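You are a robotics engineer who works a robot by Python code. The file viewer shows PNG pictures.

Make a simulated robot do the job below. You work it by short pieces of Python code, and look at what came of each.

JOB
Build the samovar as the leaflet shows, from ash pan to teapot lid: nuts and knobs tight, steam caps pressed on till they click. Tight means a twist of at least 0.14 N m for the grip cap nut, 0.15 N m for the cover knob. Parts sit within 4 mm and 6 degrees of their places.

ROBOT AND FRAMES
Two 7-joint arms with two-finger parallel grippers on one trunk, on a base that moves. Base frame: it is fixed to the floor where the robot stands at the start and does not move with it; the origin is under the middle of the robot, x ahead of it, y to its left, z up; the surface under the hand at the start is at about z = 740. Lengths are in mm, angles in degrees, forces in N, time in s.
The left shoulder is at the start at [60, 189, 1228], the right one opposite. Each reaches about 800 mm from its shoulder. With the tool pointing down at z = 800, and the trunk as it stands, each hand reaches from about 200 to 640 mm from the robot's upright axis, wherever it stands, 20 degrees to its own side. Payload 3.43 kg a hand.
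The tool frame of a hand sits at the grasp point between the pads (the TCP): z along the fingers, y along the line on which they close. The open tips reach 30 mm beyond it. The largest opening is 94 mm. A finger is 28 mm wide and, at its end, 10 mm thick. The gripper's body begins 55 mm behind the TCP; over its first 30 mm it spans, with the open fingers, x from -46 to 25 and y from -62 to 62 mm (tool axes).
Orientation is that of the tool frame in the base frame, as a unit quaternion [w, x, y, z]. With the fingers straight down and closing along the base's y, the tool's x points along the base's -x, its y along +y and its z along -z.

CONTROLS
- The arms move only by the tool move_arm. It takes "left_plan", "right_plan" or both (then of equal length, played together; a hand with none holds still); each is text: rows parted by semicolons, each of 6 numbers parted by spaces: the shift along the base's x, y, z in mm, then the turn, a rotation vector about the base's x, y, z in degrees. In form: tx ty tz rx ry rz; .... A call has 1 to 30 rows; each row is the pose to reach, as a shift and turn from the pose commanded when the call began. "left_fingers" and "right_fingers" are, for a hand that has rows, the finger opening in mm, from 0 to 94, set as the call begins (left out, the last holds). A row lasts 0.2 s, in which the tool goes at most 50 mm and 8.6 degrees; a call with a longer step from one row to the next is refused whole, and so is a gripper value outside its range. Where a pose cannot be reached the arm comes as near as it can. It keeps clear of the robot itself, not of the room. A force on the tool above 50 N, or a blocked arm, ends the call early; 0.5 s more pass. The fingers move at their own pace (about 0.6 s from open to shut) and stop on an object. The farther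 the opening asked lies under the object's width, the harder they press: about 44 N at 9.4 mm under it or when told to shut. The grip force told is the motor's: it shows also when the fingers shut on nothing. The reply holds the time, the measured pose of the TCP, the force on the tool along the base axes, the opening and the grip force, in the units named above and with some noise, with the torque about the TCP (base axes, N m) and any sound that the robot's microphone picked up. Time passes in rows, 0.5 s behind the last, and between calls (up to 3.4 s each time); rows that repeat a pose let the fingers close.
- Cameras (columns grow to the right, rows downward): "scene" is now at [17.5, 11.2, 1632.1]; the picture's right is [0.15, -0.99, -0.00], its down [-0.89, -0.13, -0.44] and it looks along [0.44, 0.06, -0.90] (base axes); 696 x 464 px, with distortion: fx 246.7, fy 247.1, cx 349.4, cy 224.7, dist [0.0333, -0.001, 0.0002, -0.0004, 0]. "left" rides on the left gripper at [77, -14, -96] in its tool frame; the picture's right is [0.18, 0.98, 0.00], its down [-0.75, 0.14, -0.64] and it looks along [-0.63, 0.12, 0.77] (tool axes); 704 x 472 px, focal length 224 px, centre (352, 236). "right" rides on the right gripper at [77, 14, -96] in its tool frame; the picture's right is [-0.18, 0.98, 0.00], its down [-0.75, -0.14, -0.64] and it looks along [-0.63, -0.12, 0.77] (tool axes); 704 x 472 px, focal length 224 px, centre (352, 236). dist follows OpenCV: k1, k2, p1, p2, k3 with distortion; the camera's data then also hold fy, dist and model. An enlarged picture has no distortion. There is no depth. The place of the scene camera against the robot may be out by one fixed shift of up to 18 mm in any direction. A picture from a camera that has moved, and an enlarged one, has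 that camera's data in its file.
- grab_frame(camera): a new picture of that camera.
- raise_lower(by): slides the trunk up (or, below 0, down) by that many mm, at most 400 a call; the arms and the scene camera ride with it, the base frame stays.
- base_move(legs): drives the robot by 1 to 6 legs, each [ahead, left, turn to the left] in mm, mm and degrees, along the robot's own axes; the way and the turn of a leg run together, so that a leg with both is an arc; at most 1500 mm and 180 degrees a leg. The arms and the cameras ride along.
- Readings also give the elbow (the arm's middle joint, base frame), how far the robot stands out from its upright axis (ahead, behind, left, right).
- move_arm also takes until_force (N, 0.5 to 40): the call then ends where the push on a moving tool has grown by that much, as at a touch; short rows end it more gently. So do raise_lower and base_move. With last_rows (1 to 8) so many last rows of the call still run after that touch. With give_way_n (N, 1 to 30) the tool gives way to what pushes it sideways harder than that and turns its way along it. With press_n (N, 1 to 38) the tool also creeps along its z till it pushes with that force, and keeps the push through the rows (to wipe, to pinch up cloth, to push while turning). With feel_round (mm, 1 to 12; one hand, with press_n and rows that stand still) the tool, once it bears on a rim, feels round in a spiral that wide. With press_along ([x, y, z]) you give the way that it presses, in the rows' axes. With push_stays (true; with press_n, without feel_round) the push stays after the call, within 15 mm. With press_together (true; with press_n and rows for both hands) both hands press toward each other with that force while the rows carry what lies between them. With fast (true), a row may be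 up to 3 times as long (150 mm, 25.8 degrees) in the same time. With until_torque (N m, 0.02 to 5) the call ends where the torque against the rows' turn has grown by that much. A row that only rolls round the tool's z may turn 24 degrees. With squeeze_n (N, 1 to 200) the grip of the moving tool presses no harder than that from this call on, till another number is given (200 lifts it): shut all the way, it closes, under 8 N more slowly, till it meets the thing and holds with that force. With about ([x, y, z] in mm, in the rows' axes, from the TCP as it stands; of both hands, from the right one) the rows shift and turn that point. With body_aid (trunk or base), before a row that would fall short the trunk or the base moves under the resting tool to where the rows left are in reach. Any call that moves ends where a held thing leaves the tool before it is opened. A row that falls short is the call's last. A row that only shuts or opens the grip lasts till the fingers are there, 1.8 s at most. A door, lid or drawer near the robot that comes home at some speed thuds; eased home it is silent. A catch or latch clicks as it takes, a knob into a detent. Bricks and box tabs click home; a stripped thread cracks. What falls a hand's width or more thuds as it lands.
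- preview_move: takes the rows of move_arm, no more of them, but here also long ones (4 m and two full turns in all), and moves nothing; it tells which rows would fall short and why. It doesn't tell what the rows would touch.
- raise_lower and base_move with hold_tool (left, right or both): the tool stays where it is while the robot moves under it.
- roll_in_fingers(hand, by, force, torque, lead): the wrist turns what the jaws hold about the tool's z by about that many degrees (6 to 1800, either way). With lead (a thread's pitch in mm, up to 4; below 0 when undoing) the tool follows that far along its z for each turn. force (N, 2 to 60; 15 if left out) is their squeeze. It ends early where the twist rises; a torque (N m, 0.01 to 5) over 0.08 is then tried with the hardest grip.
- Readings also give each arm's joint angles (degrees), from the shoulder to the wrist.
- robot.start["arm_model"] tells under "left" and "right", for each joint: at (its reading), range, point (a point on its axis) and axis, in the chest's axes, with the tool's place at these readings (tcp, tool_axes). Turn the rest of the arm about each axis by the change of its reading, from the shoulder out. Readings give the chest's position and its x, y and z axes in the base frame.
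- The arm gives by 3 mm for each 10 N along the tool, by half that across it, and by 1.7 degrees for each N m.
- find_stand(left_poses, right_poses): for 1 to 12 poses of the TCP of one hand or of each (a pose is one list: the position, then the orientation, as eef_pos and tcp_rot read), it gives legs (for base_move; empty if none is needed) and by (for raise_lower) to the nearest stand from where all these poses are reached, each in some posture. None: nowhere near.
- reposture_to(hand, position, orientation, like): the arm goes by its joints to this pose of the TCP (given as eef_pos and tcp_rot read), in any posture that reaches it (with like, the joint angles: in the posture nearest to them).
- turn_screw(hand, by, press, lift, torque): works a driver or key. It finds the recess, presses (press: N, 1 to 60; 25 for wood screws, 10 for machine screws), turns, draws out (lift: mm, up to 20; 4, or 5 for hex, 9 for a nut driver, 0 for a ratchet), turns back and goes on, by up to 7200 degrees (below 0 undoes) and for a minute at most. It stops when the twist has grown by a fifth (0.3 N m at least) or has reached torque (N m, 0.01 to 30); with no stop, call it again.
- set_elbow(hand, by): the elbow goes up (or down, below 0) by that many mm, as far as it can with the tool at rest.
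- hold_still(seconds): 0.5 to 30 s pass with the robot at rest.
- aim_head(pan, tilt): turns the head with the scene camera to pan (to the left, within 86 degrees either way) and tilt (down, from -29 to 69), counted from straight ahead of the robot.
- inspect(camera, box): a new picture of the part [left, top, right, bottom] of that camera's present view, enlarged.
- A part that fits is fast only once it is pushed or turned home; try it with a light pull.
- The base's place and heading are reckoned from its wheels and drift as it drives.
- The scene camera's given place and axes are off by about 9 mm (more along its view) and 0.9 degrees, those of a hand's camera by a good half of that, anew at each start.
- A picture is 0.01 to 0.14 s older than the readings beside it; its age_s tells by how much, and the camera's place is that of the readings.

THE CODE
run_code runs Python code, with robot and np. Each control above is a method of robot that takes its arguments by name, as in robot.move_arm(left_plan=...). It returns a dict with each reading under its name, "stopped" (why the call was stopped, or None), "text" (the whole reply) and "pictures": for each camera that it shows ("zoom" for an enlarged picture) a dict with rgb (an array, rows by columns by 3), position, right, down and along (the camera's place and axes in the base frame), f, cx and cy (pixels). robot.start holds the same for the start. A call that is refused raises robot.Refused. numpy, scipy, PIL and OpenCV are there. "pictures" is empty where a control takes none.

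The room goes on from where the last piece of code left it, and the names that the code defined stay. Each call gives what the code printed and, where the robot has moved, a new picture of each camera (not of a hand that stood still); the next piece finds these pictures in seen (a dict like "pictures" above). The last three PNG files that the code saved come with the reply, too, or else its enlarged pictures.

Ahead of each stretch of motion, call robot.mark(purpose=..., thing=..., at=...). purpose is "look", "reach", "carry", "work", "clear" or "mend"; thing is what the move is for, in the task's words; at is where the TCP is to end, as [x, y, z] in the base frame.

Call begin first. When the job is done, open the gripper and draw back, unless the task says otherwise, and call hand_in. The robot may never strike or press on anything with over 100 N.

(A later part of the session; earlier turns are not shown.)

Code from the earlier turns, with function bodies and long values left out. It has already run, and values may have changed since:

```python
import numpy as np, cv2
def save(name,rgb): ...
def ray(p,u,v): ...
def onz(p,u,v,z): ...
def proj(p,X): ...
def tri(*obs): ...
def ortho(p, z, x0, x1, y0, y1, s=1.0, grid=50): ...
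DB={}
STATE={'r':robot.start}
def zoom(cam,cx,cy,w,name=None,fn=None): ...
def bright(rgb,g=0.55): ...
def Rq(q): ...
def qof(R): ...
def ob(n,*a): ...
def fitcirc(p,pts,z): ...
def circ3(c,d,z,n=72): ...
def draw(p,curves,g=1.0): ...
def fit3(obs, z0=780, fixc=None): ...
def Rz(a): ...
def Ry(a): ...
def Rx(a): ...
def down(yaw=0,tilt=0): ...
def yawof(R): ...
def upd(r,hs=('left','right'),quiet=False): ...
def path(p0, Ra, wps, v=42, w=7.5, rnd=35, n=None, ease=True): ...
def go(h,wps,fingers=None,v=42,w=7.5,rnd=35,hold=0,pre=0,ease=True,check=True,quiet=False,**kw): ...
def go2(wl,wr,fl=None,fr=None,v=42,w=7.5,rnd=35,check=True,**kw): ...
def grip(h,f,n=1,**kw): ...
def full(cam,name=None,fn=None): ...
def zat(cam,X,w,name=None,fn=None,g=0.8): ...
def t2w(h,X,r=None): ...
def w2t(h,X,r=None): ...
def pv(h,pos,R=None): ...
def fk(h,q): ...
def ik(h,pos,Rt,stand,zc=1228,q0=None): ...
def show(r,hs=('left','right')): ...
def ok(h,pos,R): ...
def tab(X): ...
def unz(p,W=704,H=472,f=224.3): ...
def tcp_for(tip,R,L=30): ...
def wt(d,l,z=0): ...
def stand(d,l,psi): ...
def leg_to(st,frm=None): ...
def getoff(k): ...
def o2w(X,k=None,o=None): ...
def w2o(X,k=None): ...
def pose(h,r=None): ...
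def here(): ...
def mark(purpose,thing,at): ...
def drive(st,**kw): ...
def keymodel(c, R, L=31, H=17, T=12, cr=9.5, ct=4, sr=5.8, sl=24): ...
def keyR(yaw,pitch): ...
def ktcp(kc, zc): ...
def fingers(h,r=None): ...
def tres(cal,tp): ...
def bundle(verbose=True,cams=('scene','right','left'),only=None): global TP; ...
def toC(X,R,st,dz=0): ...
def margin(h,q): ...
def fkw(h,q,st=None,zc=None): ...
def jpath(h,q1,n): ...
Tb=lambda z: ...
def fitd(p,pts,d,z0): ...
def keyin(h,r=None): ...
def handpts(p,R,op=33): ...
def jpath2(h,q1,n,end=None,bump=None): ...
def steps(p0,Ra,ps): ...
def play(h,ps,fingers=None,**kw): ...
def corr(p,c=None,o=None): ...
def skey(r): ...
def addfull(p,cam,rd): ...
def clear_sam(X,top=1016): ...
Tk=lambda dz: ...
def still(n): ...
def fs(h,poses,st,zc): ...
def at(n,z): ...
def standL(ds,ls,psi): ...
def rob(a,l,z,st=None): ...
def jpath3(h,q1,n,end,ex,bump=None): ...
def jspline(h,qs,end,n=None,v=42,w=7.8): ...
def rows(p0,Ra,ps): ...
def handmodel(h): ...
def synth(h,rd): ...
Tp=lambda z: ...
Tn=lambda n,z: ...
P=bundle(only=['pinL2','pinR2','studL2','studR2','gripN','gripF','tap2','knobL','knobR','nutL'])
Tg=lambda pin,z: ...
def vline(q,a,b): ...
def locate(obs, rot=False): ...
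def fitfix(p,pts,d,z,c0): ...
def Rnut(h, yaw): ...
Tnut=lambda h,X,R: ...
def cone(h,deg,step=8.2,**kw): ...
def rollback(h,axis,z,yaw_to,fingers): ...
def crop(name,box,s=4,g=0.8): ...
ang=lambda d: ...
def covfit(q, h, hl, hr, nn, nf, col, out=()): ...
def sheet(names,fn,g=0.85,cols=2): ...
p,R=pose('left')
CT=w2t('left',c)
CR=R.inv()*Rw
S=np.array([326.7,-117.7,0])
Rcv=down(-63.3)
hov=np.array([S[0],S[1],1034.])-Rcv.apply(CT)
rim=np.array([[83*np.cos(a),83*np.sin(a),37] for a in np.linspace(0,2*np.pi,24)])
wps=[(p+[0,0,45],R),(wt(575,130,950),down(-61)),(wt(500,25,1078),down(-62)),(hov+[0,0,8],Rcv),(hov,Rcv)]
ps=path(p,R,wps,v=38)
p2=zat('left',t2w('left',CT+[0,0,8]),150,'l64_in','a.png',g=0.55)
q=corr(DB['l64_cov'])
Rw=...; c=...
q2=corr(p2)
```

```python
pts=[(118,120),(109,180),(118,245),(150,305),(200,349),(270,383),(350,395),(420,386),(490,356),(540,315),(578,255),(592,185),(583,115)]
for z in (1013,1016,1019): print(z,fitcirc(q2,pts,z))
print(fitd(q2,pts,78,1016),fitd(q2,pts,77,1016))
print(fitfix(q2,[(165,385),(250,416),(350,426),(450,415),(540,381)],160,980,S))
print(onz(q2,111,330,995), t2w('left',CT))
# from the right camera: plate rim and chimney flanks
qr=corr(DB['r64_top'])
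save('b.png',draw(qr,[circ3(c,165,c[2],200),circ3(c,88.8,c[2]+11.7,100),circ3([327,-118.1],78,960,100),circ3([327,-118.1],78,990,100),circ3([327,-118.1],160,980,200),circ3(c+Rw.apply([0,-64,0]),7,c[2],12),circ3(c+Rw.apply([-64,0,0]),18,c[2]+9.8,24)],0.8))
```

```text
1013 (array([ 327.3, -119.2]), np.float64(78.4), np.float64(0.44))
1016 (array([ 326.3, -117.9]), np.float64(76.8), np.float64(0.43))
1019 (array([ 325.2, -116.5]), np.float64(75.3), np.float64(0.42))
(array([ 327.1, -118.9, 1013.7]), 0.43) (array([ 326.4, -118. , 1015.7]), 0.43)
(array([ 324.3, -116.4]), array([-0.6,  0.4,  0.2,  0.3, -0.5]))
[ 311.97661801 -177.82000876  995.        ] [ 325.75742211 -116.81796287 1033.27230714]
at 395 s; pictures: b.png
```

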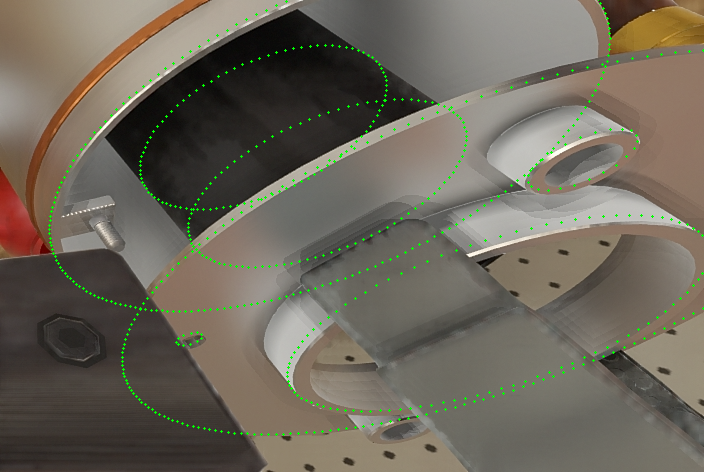

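```python
p,R=pose('left'); d=np.array([326.5,-118.1,0])-np.r_[c[:2],0]; print(d)
R2=Rz(0.2)*R
go('left',[(p+d*0.8+[0,0,-8],R2),(p+d*0.8+[0,0,-31],R2)],v=5,rnd=2,until_force=3)
pl=zat('left',t2w('left',CT+[0,0,-7]),300,'l65_cov','a.png')
zat('right',[327,-118,1000],230,'r65_top','b.png')
zat('scene',[327,-118,1010],117,'s65_top','c.png')
```

```text
[ 0.74033394 -1.14285232  0.        ]
t 397.1 stopped: None | robot [83.0, 145.4, -71.9] chest z 1128.4
left [ 327.6 -118.5 1034.1] yaw -63.5 z [ 0.002 -0.004 -1.   ] F [-0.1, 0.6, -1.6] T [-0.01, -0.02, 0.02] open 86.9 grip 44.4 q [-11.4, -1.3, 19.9, 122.1, -0.3, 39.1, 17.9]
   left joints allow a turn about the tool's z of: [190.0, -150.0]
at 397 s; pictures: scene, left, a.png, b.png, c.png
```

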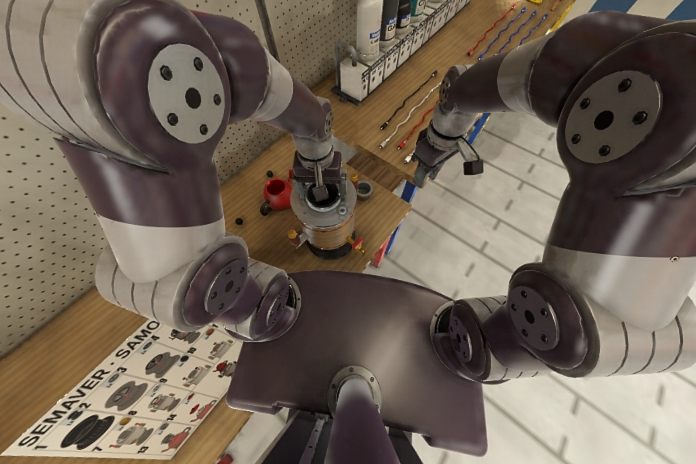

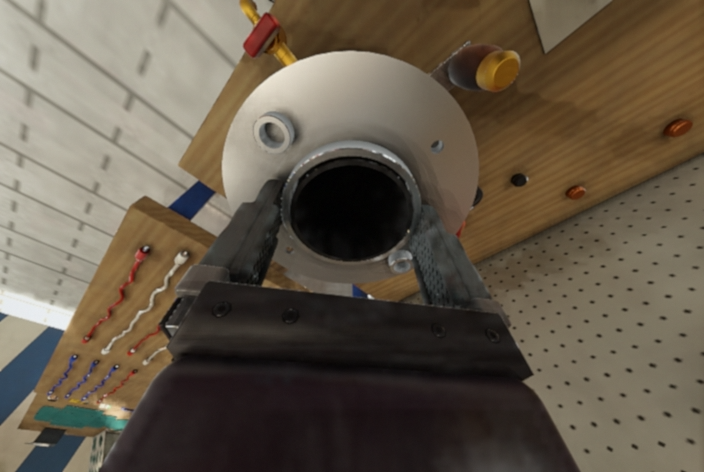

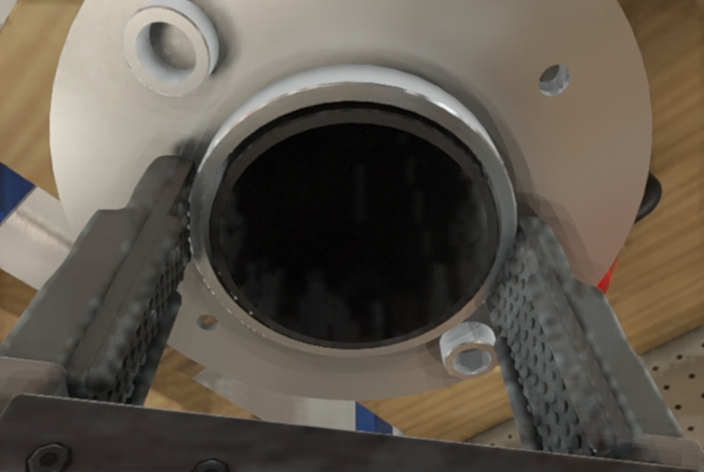

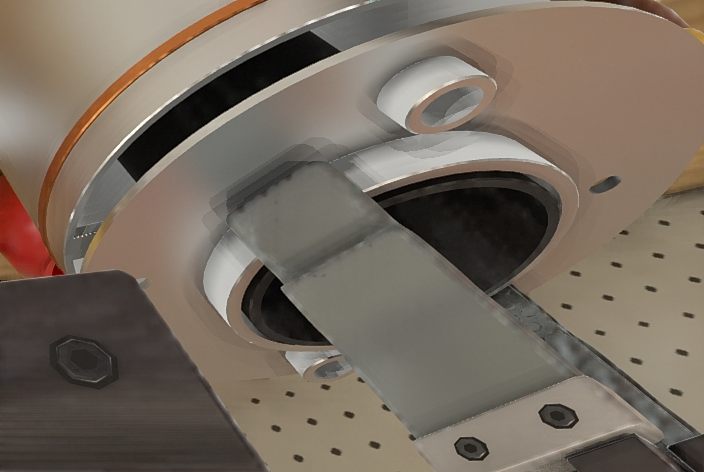

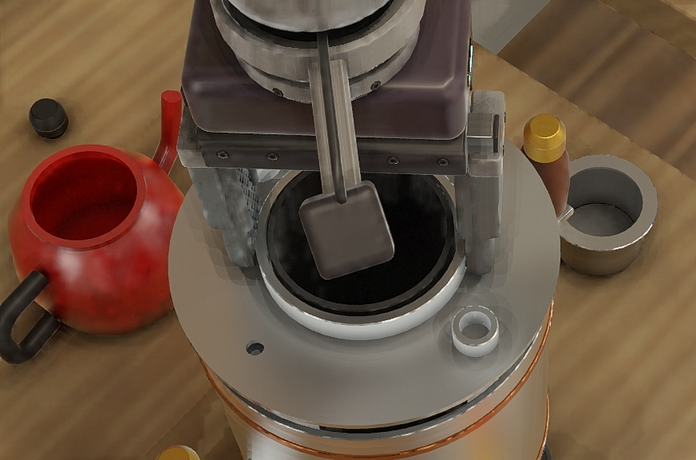

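```python
p3=zoom('left',437,146,60,'l65_hole'); q3=corr(p3)
hl=t2w('left',CT)+(pose('left')[1]*CR).apply([0,64,0])
save('a.png',np.hstack([bright(p3['rgb'],0.8),draw(q3,[circ3(hl,7.2,hl[2],30),circ3(hl,7.2,hl[2]-3,30),circ3(hl,4,995,20),circ3(hl,6,994,30)],0.8)]))
q=corr(DB['l65_cov'])
c,Rw=covfit(q,'left',(554,79.5),(206.5,322),(166,47.5),(469,359),[(201,225),(219,168),(277,119),(350,101),(422,117),(480,167),(501,230),(481,287),(427,331),(350,349),(277,330),(219,283)],[(50,120),(72,228),(350,400),(270,389),(430,388),(652,130),(632,228),(73,25),(630,25)])
p4=zat('left',t2w('left',CT+[0,0,-14]),170,'l65_in','b.png',g=0.55)
p5=zoom('scene',306,219,40); save('c.png',bright(p5['rgb'],0.8))
```

```text
cover [ 3.27240e+02 -1.18900e+02  1.00111e+03  2.60000e-01  2.00000e-01
 -1.37400e+01] res 5.6 in tool [-3.000e-02 -4.700e-01  3.299e+01]
at 397 s; pictures: a.png, b.png, c.png
```

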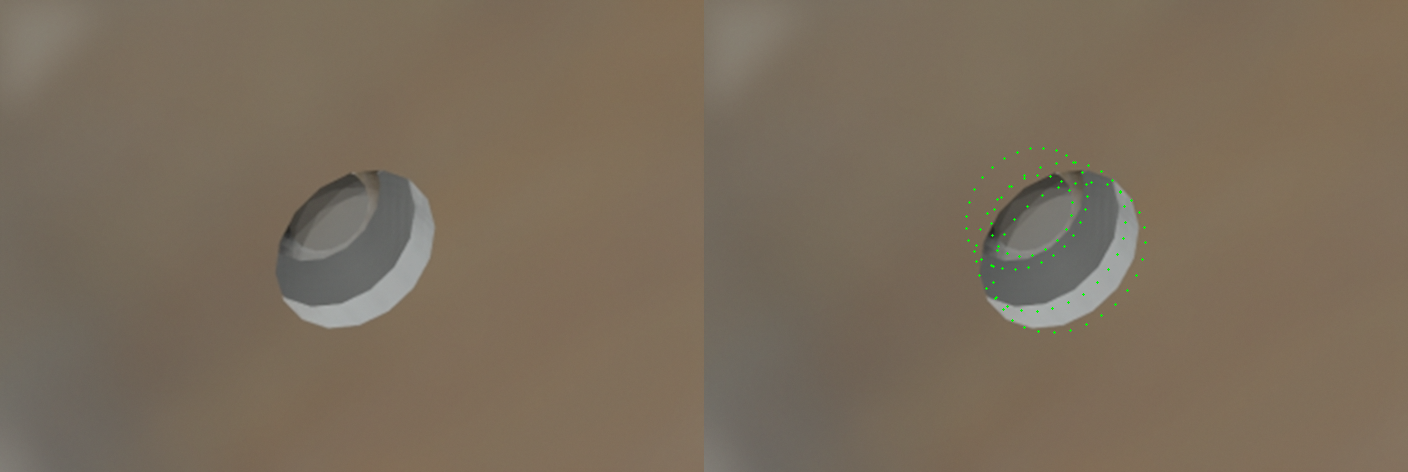

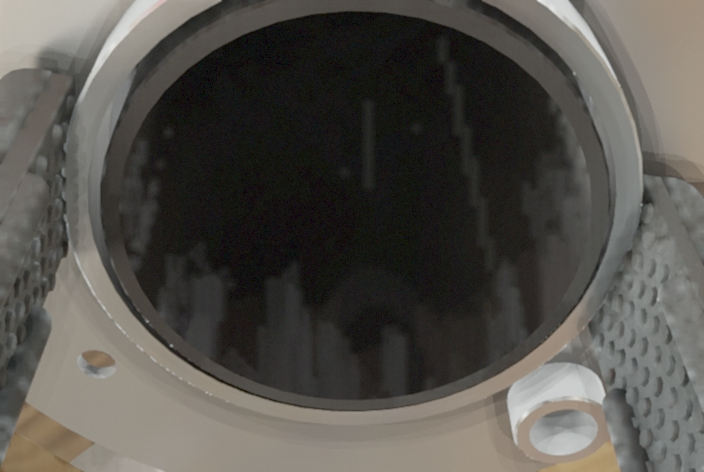

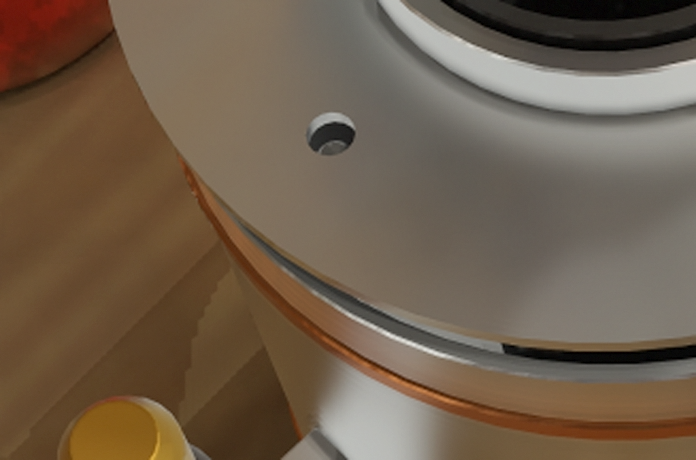

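```python
p,R=pose('left')
go('left',[(p+[0,0,-23],R)],v=3,until_force=5)
pl=zat('left',t2w('left',CT+[0,0,-7]),300,'l66_cov','a.png')
zat('right',[327,-118,990],230,'r66_top','b.png')
zat('scene',[327,-118,1000],117,'s66_top','c.png')
```

```text
t 398.4 stopped: stopped in row 4 (left hand): the force on the tool changed by as much as was asked; the commanded pose now lies on the row's line, as far along as the tool got | robot [83.0, 145.4, -71.9] chest z 1128.3
left [ 327.7 -119.5 1030.5] yaw -63.5 z [ 0.002 -0.004 -1.   ] F [0.1, -0.2, -1.6] T [0.04, -0.04, -0.04] open 86.9 grip 44.0 q [-11.4, -0.8, 20.2, 121.9, -0.3, 38.5, 17.9]
   left joints allow a turn about the tool's z of: [190.0, -150.0]
at 398 s; pictures: scene, left, a.png, b.png, c.png
```

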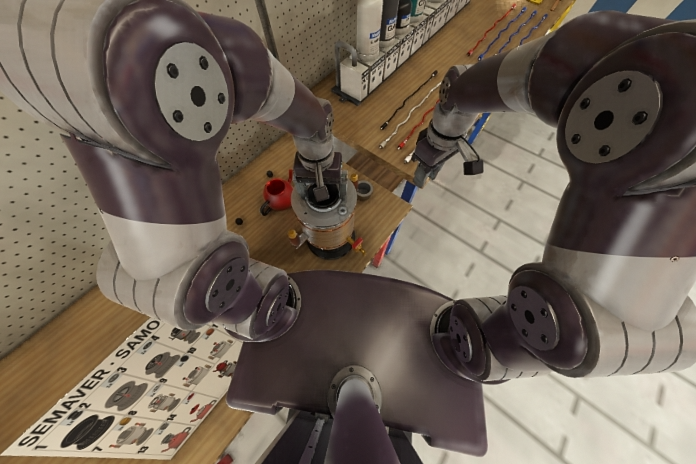

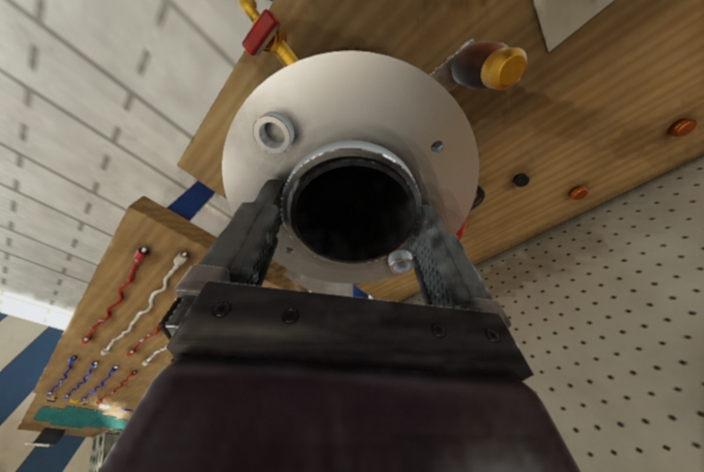

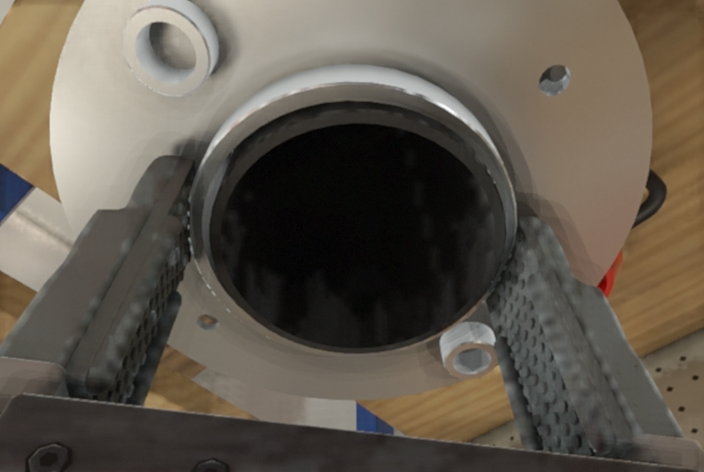

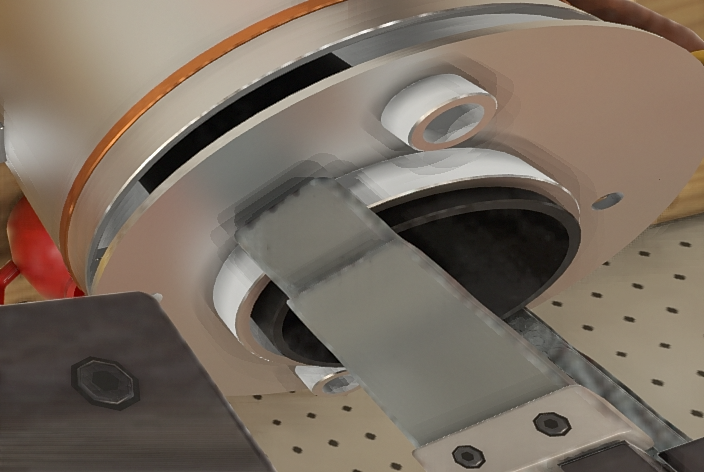

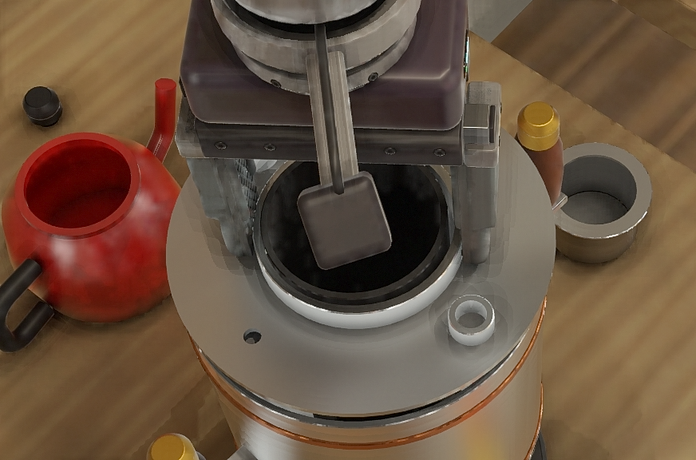

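```python
p3=zoom('left',437,146,60,'l66_hole'); q3=corr(p3)
p4=zoom('left',289,250,60,'l66_holeR'); q4=corr(p4)
q=corr(DB['l66_cov'])
c,Rw=covfit(q,'left',(554.5,79.5),(207,322),(166,47.5),(469,359),[(201,225),(219,168),(277,119),(350,101),(422,117),(480,167),(501,230),(481,287),(427,331),(350,349),(277,330),(219,283)],[(50,120),(72,228),(350,400),(270,389),(430,388),(652,130),(632,228),(73,25),(630,25)])
hl=onz(q3,355,249,c[2]); hr=c+Rw.apply([0,-64,0])
save('a.png',np.vstack([np.hstack([bright(p3['rgb'],0.8),draw(q3,[circ3(hl,7,hl[2],30),circ3(hl,4,995,20),circ3(hl,6,994,30)],0.8)]),np.hstack([bright(p4['rgb'],0.8),draw(q4,[circ3(hr,7,hr[2],30),circ3(hr,4,995,20)],0.8)])]))
p5=zoom('scene',306,219,40); save('c.png',bright(p5['rgb'],0.8))
```

```text
cover [ 3.2739e+02 -1.1988e+02  9.9752e+02  2.7000e-01  2.1000e-01 -1.3730e+01] res 5.7 in tool [-2.000e-02 -4.500e-01  3.298e+01]
at 398 s; pictures: a.png, c.png
```

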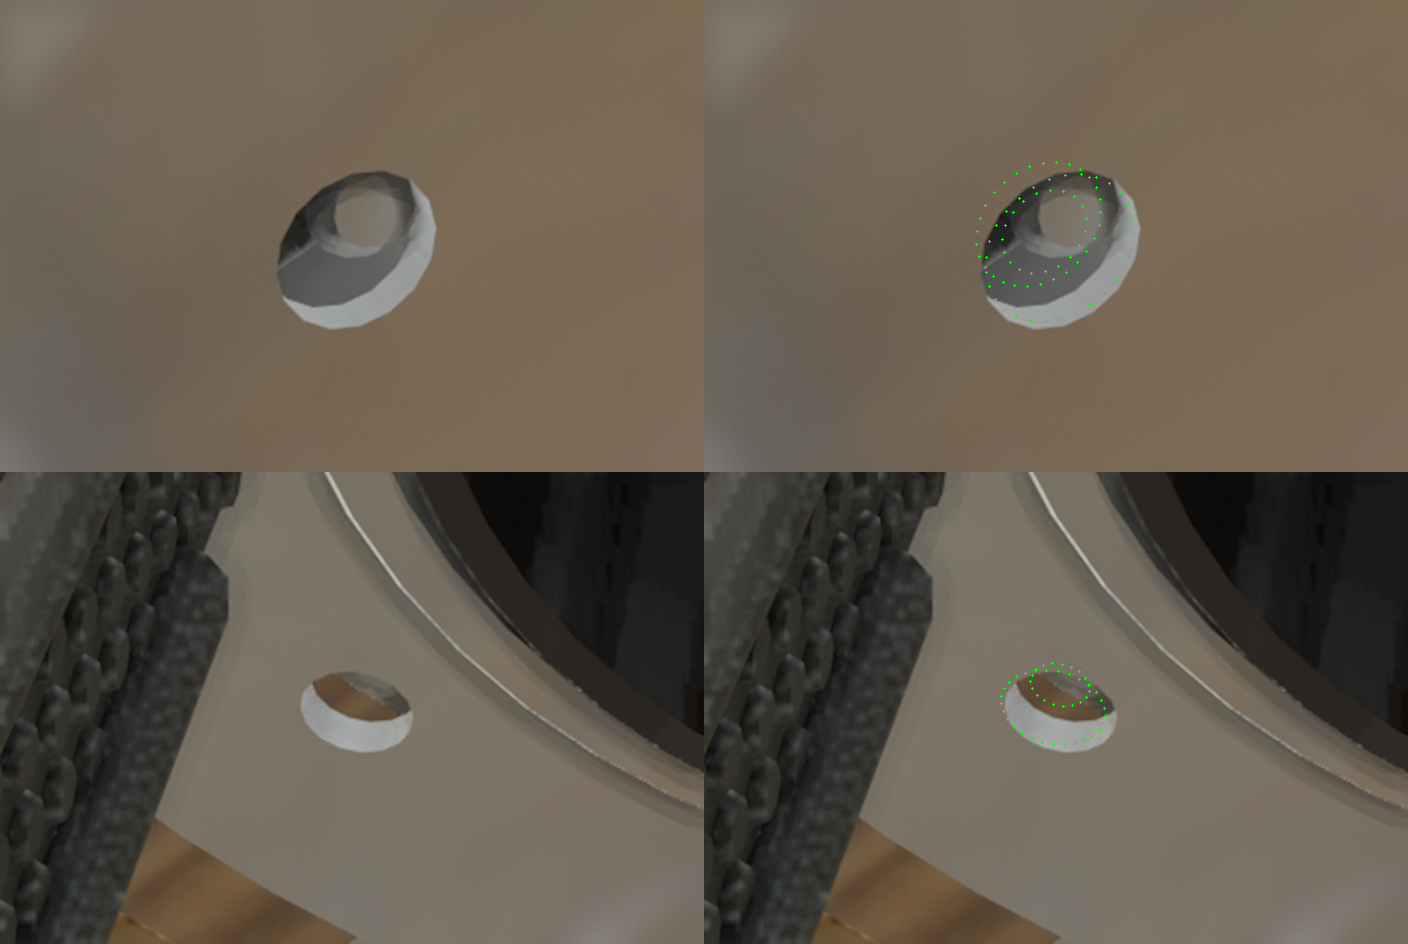

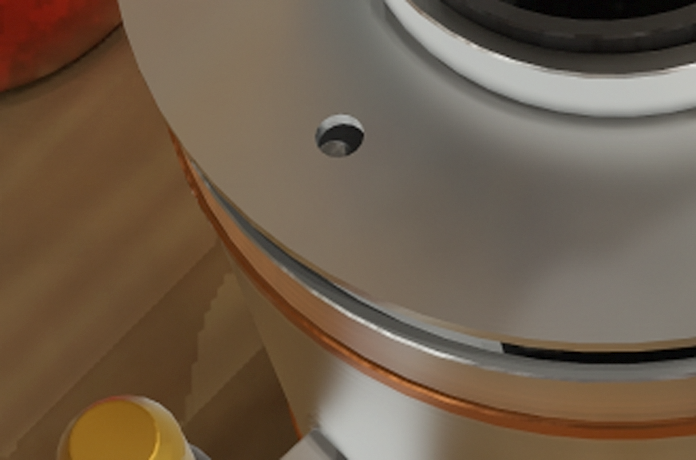

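```python
for z in (994.5,995,995.5):
    print(z,(onz(q3,365,214,z)-hl).round(2),(onz(q4,382,200,z)-onz(q4,357,240,c[2])).round(2))
```

```text
994.5 [ 0.55  1.28 -3.02] [ 0.43  1.49 -3.02]
995 [ 0.3   1.29 -2.52] [ 0.3   1.97 -2.52]
995.5 [ 0.05  1.31 -2.02] [ 0.16  2.44 -2.02]
at 398 s; pictures: none, as the robot has not moved
```

```python
p,R=pose('left'); d=np.array([0.3,1.3,0])
play('left',[(p+d*k,R) for k in (0.6,1,1,1,1,1,1,1,1)],press_n=5)
print(t2w('left',CT))
pl=zat('left',t2w('left',CT+[0,0,-7]),300,'l67_cov','a.png')
zat('right',[327,-118,990],230,'r67_top','b.png')
zat('scene',[327,-118,1000],117,'s67_top','c.png')
```

```text
t 400.6 stopped: None | robot [83.0, 145.4, -71.9] chest z 1128.4
left [ 327.7 -118.3 1017.1] yaw -63.5 z [ 0.002 -0.001 -1.   ] F [-0.5, 0.1, -2.0] T [0.01, 0.0, -0.03] open 86.9 grip 44.2 q [-11.3, 0.3, 21.7, 122.3, -0.2, 35.5, 17.8]
   left_mean force: [-0.03, 0.01, -1.81] | left joints allow a turn about the tool's z of: [190.0, -150.0]
[ 327.30469413 -118.46667068  984.17205641]
at 401 s; pictures: scene, left, a.png, b.png, c.png
```

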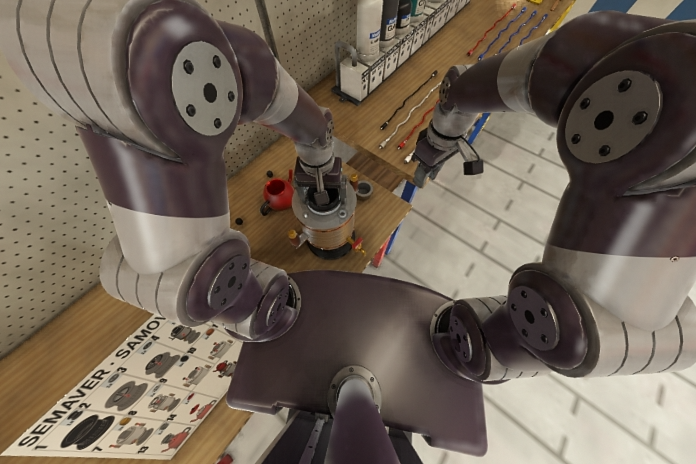

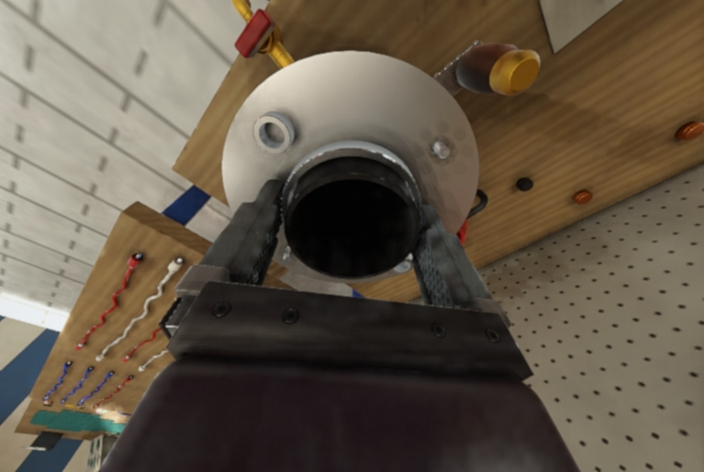

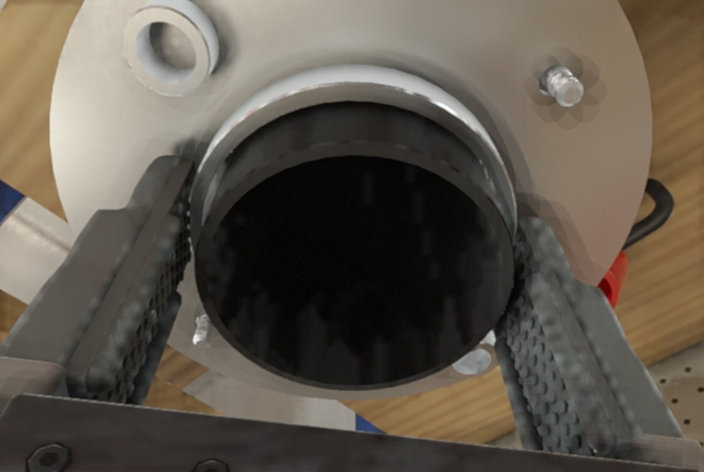

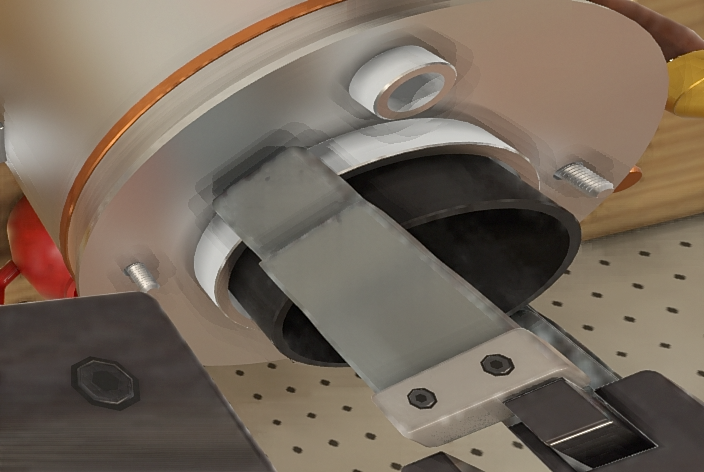

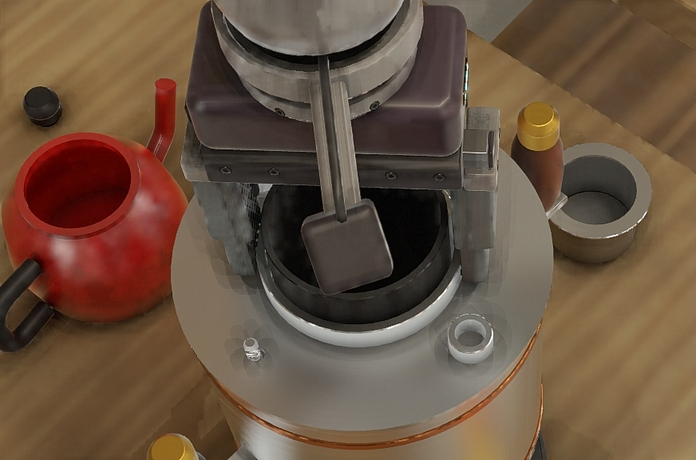

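```python
p,R=pose('left')
go('left',[(p+[0,0,-6],R)],v=2,until_force=3)
print(t2w('left',CT))
p,R=pose('left'); cw=t2w('left',CT)
if STATE['r']['stopped']:
    mark('work','body',p)
    ps=[(cw+Rz(a).apply(p-cw),Rz(a)*R) for a in (1,2.2,3.4,4.4,5.0)]
    play('left',ps,until_torque=1.0)
pl=zat('left',t2w('left',CT+[0,0,-7]),300,'l68_cov','a.png')
zat('right',[327,-118,990],230,'r68_top','b.png')
zat('scene',[327,-118,900],150,'s68_top','c.png')
```

```text
t 401.7 stopped: stopped in row 3 (left hand): the force on the tool changed by as much as was asked; the commanded pose now lies on the row's line, as far along as the tool got | robot [83.0, 145.4, -71.9] chest z 1128.3
left [ 327.7 -119.3 1016.9] yaw -63.0 z [ 0.002 -0.001 -1.   ] F [-0.8, -0.6, -2.2] T [0.01, -0.02, -0.03] open 86.9 grip 44.0 q [-11.1, 0.3, 21.7, 122.3, -0.1, 35.6, 18.0]
   left joints allow a turn about the tool's z of: [190.0, -150.0]
[ 327.34555271 -119.46922471  983.97205877]
t 403.2 stopped: None | robot [83.0, 145.4, -71.9] chest z 1128.3
left [ 327.5 -119.4 1016.9] yaw -58.2 z [ 0.001  0.002 -1.   ] F [1.1, 1.4, -0.8] T [0.0, -0.13, -0.04] open 86.1 grip 39.7 q [-11.2, 0.3, 21.8, 122.2, -0.2, 35.6, 23.0]
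   left joints allow a turn about the tool's z of: [190.0, -150.0]
at 403 s; pictures: scene, left, a.png, b.png, c.png
```

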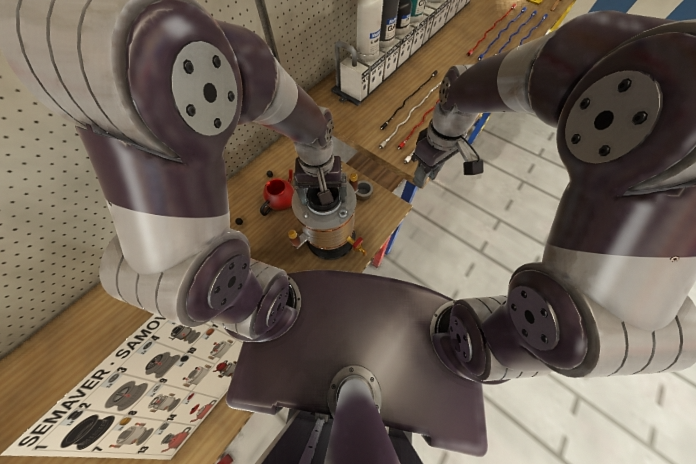

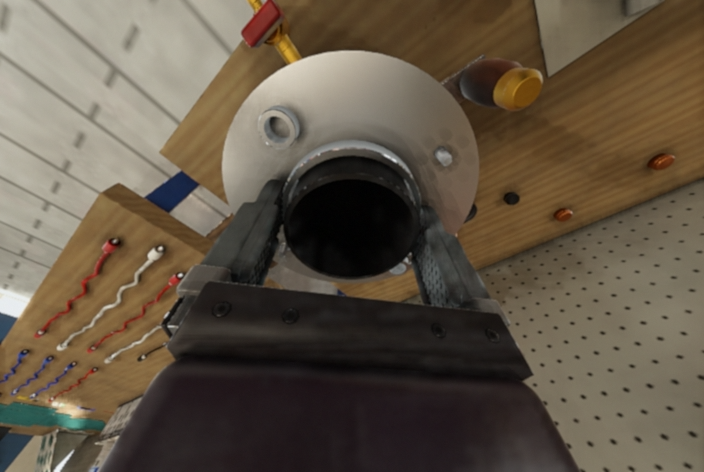

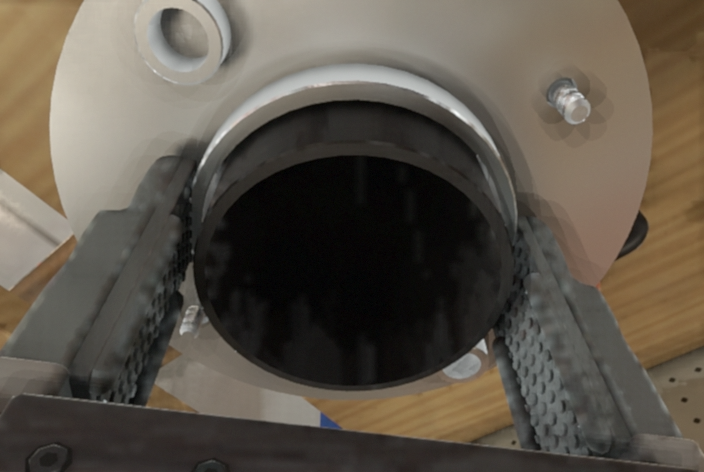

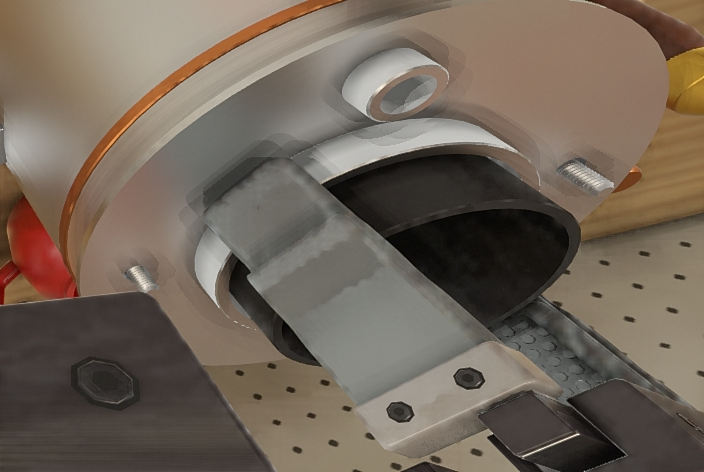

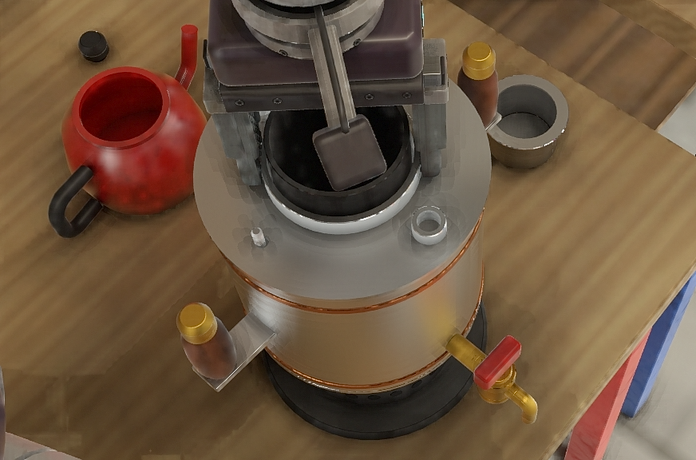

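```python
f=corr(full('scene'))
# leaflet plane in table coords
def leafpt(l,s): # s: distance up the slope
    a=np.arctan2(1005-742,421-262); return wt(262+s*np.cos(a),l,742+s*np.sin(a))
def leafrect(p,l0,l1,s0,s1,sc=8):
    L,Sx=np.meshgrid(np.arange(l1,l0,-1/sc),np.arange(s1,s0,-1/sc))
    o=leafpt(0,0); el=leafpt(1,0)-o; es=leafpt(0,1)-o
    X=o+L[...,None]*el+Sx[...,None]*es
    uv=proj(corr(p),X.reshape(-1,3)).reshape(*L.shape,2).astype(np.float32)
    return cv2.remap(bright(p['rgb'],0.9),uv[...,0],uv[...,1],cv2.INTER_CUBIC)
save('a.png',leafrect(full('scene'),170,620,-10,320,2.5))
```

```text
at 403 s; pictures: a.png
```

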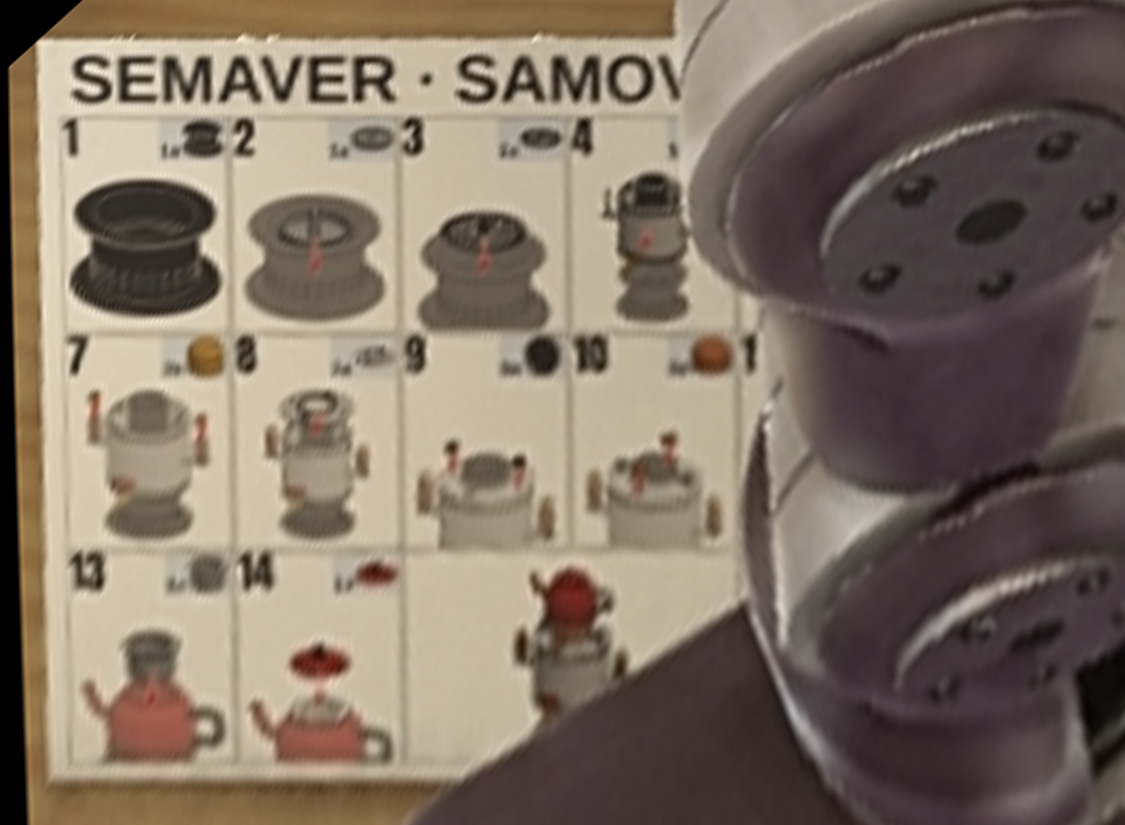

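```python
def panel(l0,l1,s0,s1,w=80,sc=9):
    p=zat('scene',leafpt((l0+l1)/2,(s0+s1)/2),w); return leafrect(p,l0,l1,s0,s1,sc)
ims=[panel(526,598,186,276,110),panel(526,598,100,190,110),panel(390,462,100,190,90),panel(322,394,100,190,90)]
save('a.png',np.hstack(ims[:2])); save('b.png',np.hstack(ims[2:]))
```

```text
at 403 s; pictures: a.png, b.png
```

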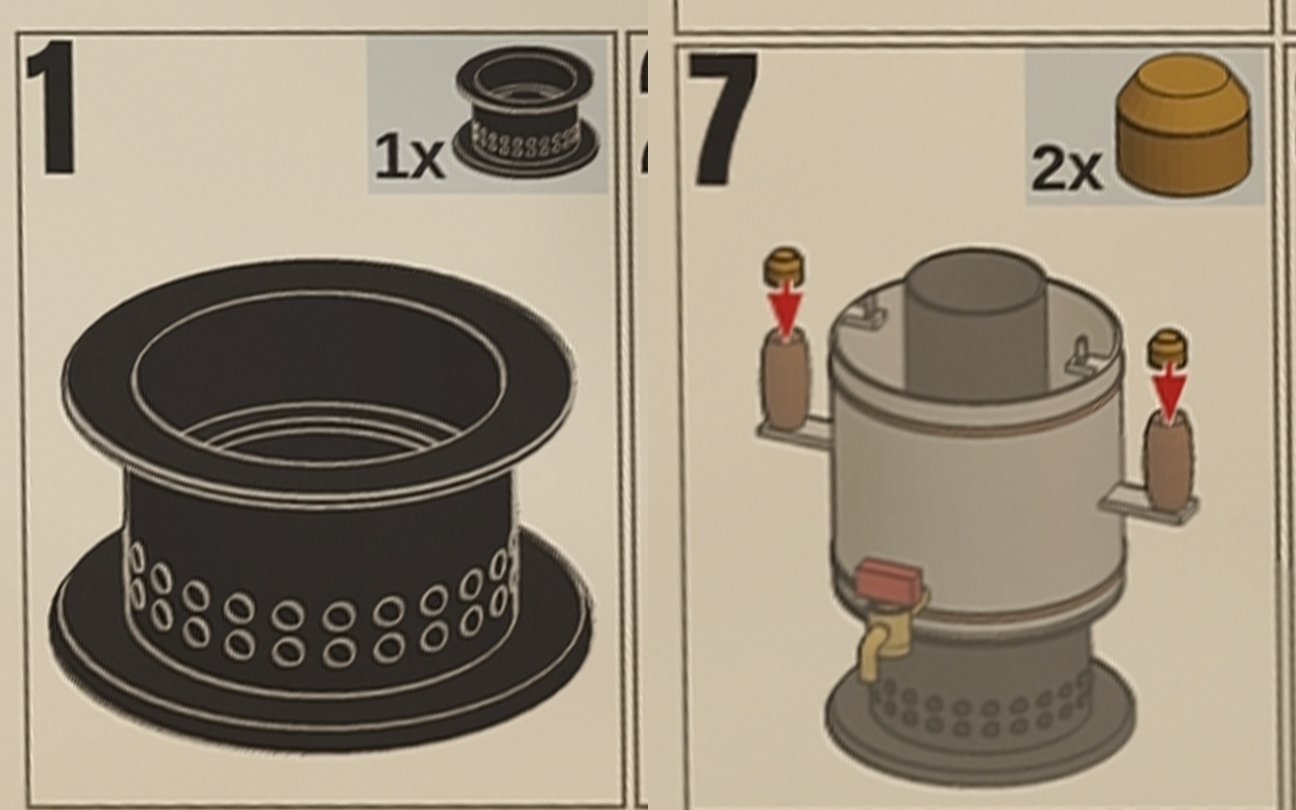

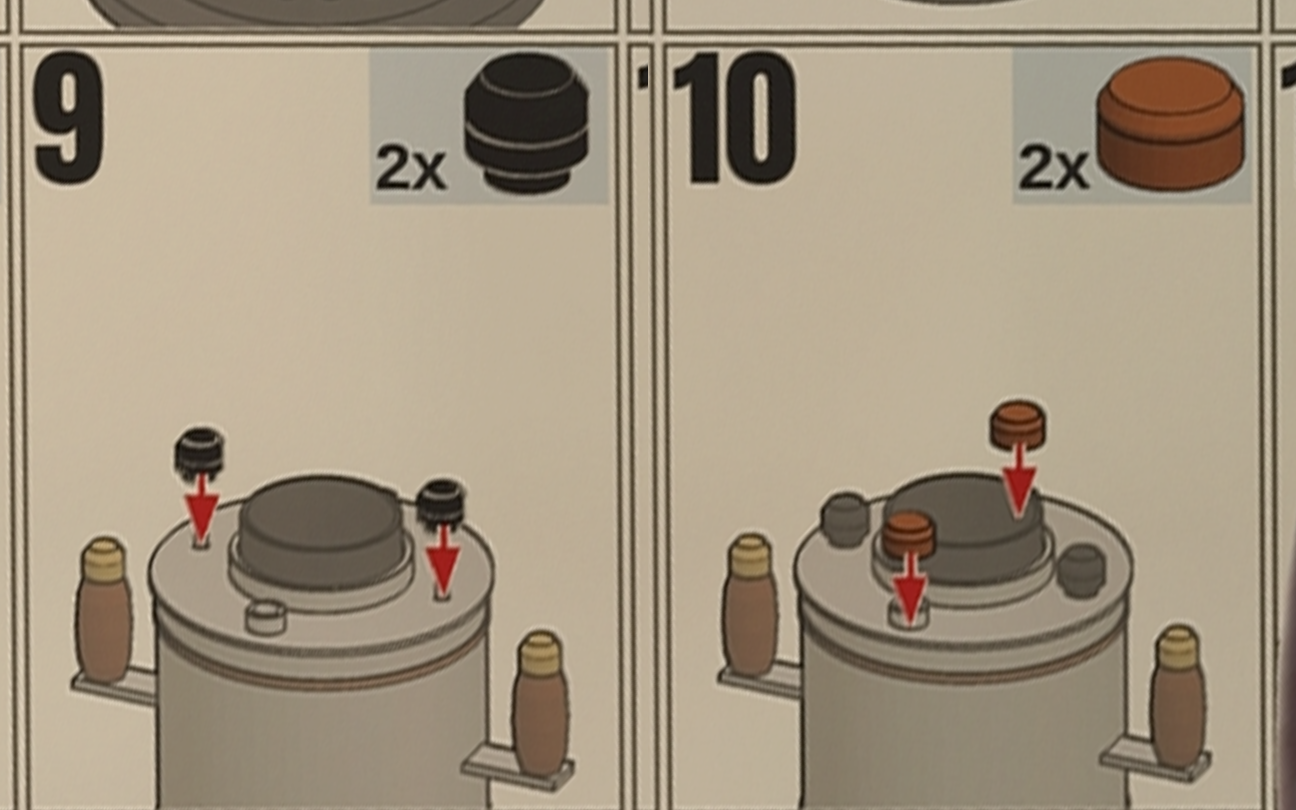

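```python
p=DB['l60_pin']; q=corr(p); rd=p['read']; k=skey(rd)
Rt=Rz(getoff(k)[2])*Rq(rd['left_tcp_rot']); pt=o2w(np.array(rd['left_eef_pos']),k,getoff(k))
def ontool(u,v,x=14):
    o,d=ray(q,u,v); o=Rt.inv().apply(o-pt); d=Rt.inv().apply(d); return (o+d*(x-o[0])/d[0]).round(1)
for nm,uv in dict(tipin=(227,128),tipmid=(195,122),tipout=(150,118),out1=(125,140),out2=(108,185),out3=(95,260),step=(46,263),low=(22,340),low2=(0,430),Rin=(517,180),Rout=(575,187),Rout1=(605,215),Rout2=(622,270),Rout3=(635,342),Rstep=(695,362)).items(): print(nm,ontool(*uv),ontool(*uv,12))
print(rd['left_opening'])
p=zoom('right',640,240,130,'r68_fing'); save('a.png',bright(p['rgb'],0.8))
save('b.png',bright(DB['l60_pin']['rgb'],0.7))
sheet(['r6_knob','l38_far'],'c.png')
```

```text
tipin [ 14.  -15.8  28.2] [ 12.  -15.8  31.9]
tipmid [ 14.  -19.2  28.3] [ 12.  -19.2  32. ]
tipout [ 14.  -23.7  27.6] [ 12.  -23.9  31.2]
out1 [ 14.  -25.6  22.3] [ 12.  -25.9  25.8]
out2 [ 14.  -26.   13.4] [ 12.  -26.3  16.7]
out3 [ 14.  -25.4   0.9] [ 12.  -25.7   3.8]
step [ 14.  -29.4  -0.7] [ 12.  -29.8   2.1]
low [ 14.  -29.4 -11.7] [ 12.  -29.8  -9.2]
low2 [ 14.  -29.  -22.6] [ 12.  -29.4 -20.4]
Rin [14.  15.1 27.7] [12.  16.  31.4]
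Rout [14.  21.6 28.4] [12.  22.7 32.1]
Rout1 [14.  24.2 23.5] [12.  25.4 27.1]
Rout2 [14.  24.4 13.3] [12.  25.6 16.6]
Rout3 [14.  23.7  1.3] [12.  24.9  4.2]
Rstep [14.  29.2 -0.4] [12.  30.5  2.5]
29.5
at 403 s; pictures: a.png, b.png, c.png
```

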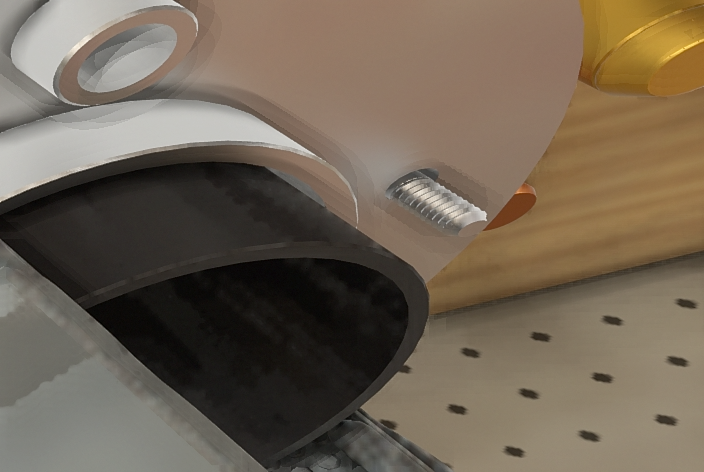

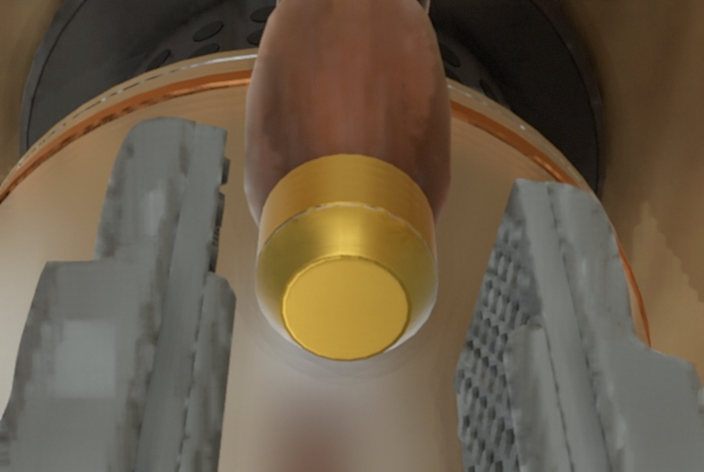

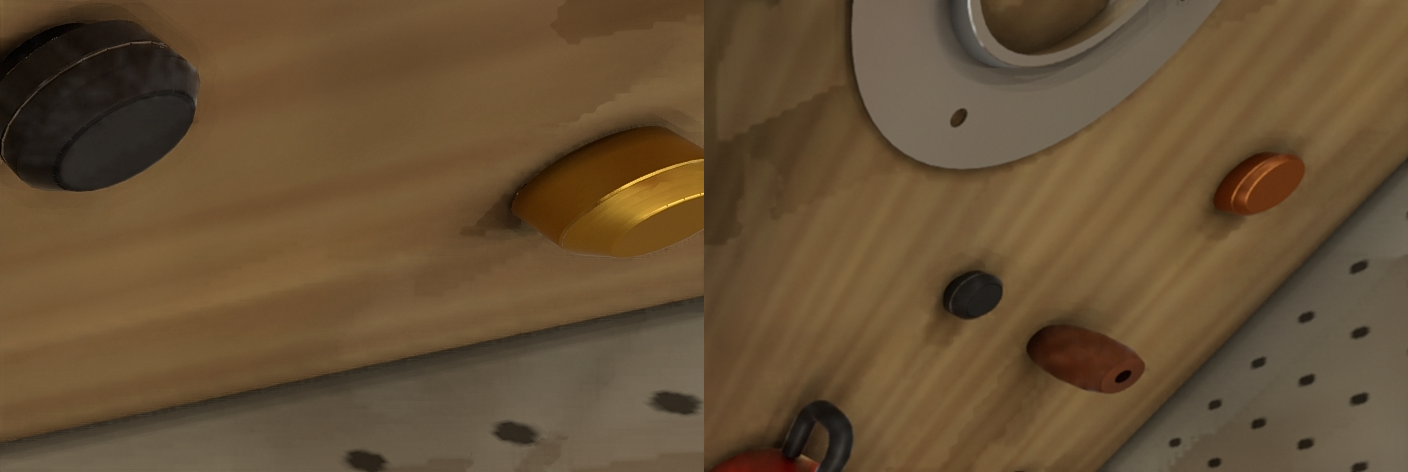

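```python
p,R=pose('left')
Rk=down(-93.5); kn=np.array([P['knobL'][0]+0.5,P['knobL'][1]+0.5,761.5]); hov=np.array([kn[0],kn[1],815.])
wps=[(p+[0,0,62],R),(np.array([500,-55,1070.]),down(-75)),(np.array([kn[0]-5,kn[1]-2,900]),Rk),(hov,Rk)]
ps=path(p,R,wps,rnd=22); print(len(ps),[clear_sam(handpts(a,b,94)) for a,b in ps]); print([(a-p).round().tolist() for a,b in ps[:5]])
mark('clear','cover ring',p+[0,0,62])
go('left',[(p+[0,0,42],R)],fingers=94,pre=2,v=22,ease=False)
p,R=pose('left')
wps=[(p+[0,0,18],R),(np.array([500,-55,1070.]),down(-75)),(np.array([kn[0]-5,kn[1]-2,900]),Rk),(hov,Rk)]
print(p)
```

```text
15 [(0, 194), (27, 195), (31, 175), (29, 144), (27, 144), (32, 121), (54, 135), (78, 105), (99, 74), (117, 64), (140, 82), (160, 106), (164, 104), (166, 104), (167, 105)]
[[0.0, 0.0, 20.0], [5.0, 2.0, 56.0], [37.0, 14.0, 60.0], [75.0, 28.0, 58.0], [113.0, 42.0, 56.0]]
t 404.8 stopped: None | robot [83.0, 145.4, -71.9] chest z 1128.4
left [ 328.5 -121.7 1058.1] yaw -58.2 z [ 0.001  0.002 -1.   ] F [-0.3, 0.3, -0.1] T [-0.03, -0.04, 0.02] open 94.1 grip 0.1 q [-11.1, -2.7, 17.5, 120.5, -0.1, 44.7, 22.9]
   left joints allow a turn about the tool's z of: [190.0, -150.0]
[ 328.48601967 -121.70365397 1058.1       ]
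at 405 s; pictures: scene, left
```

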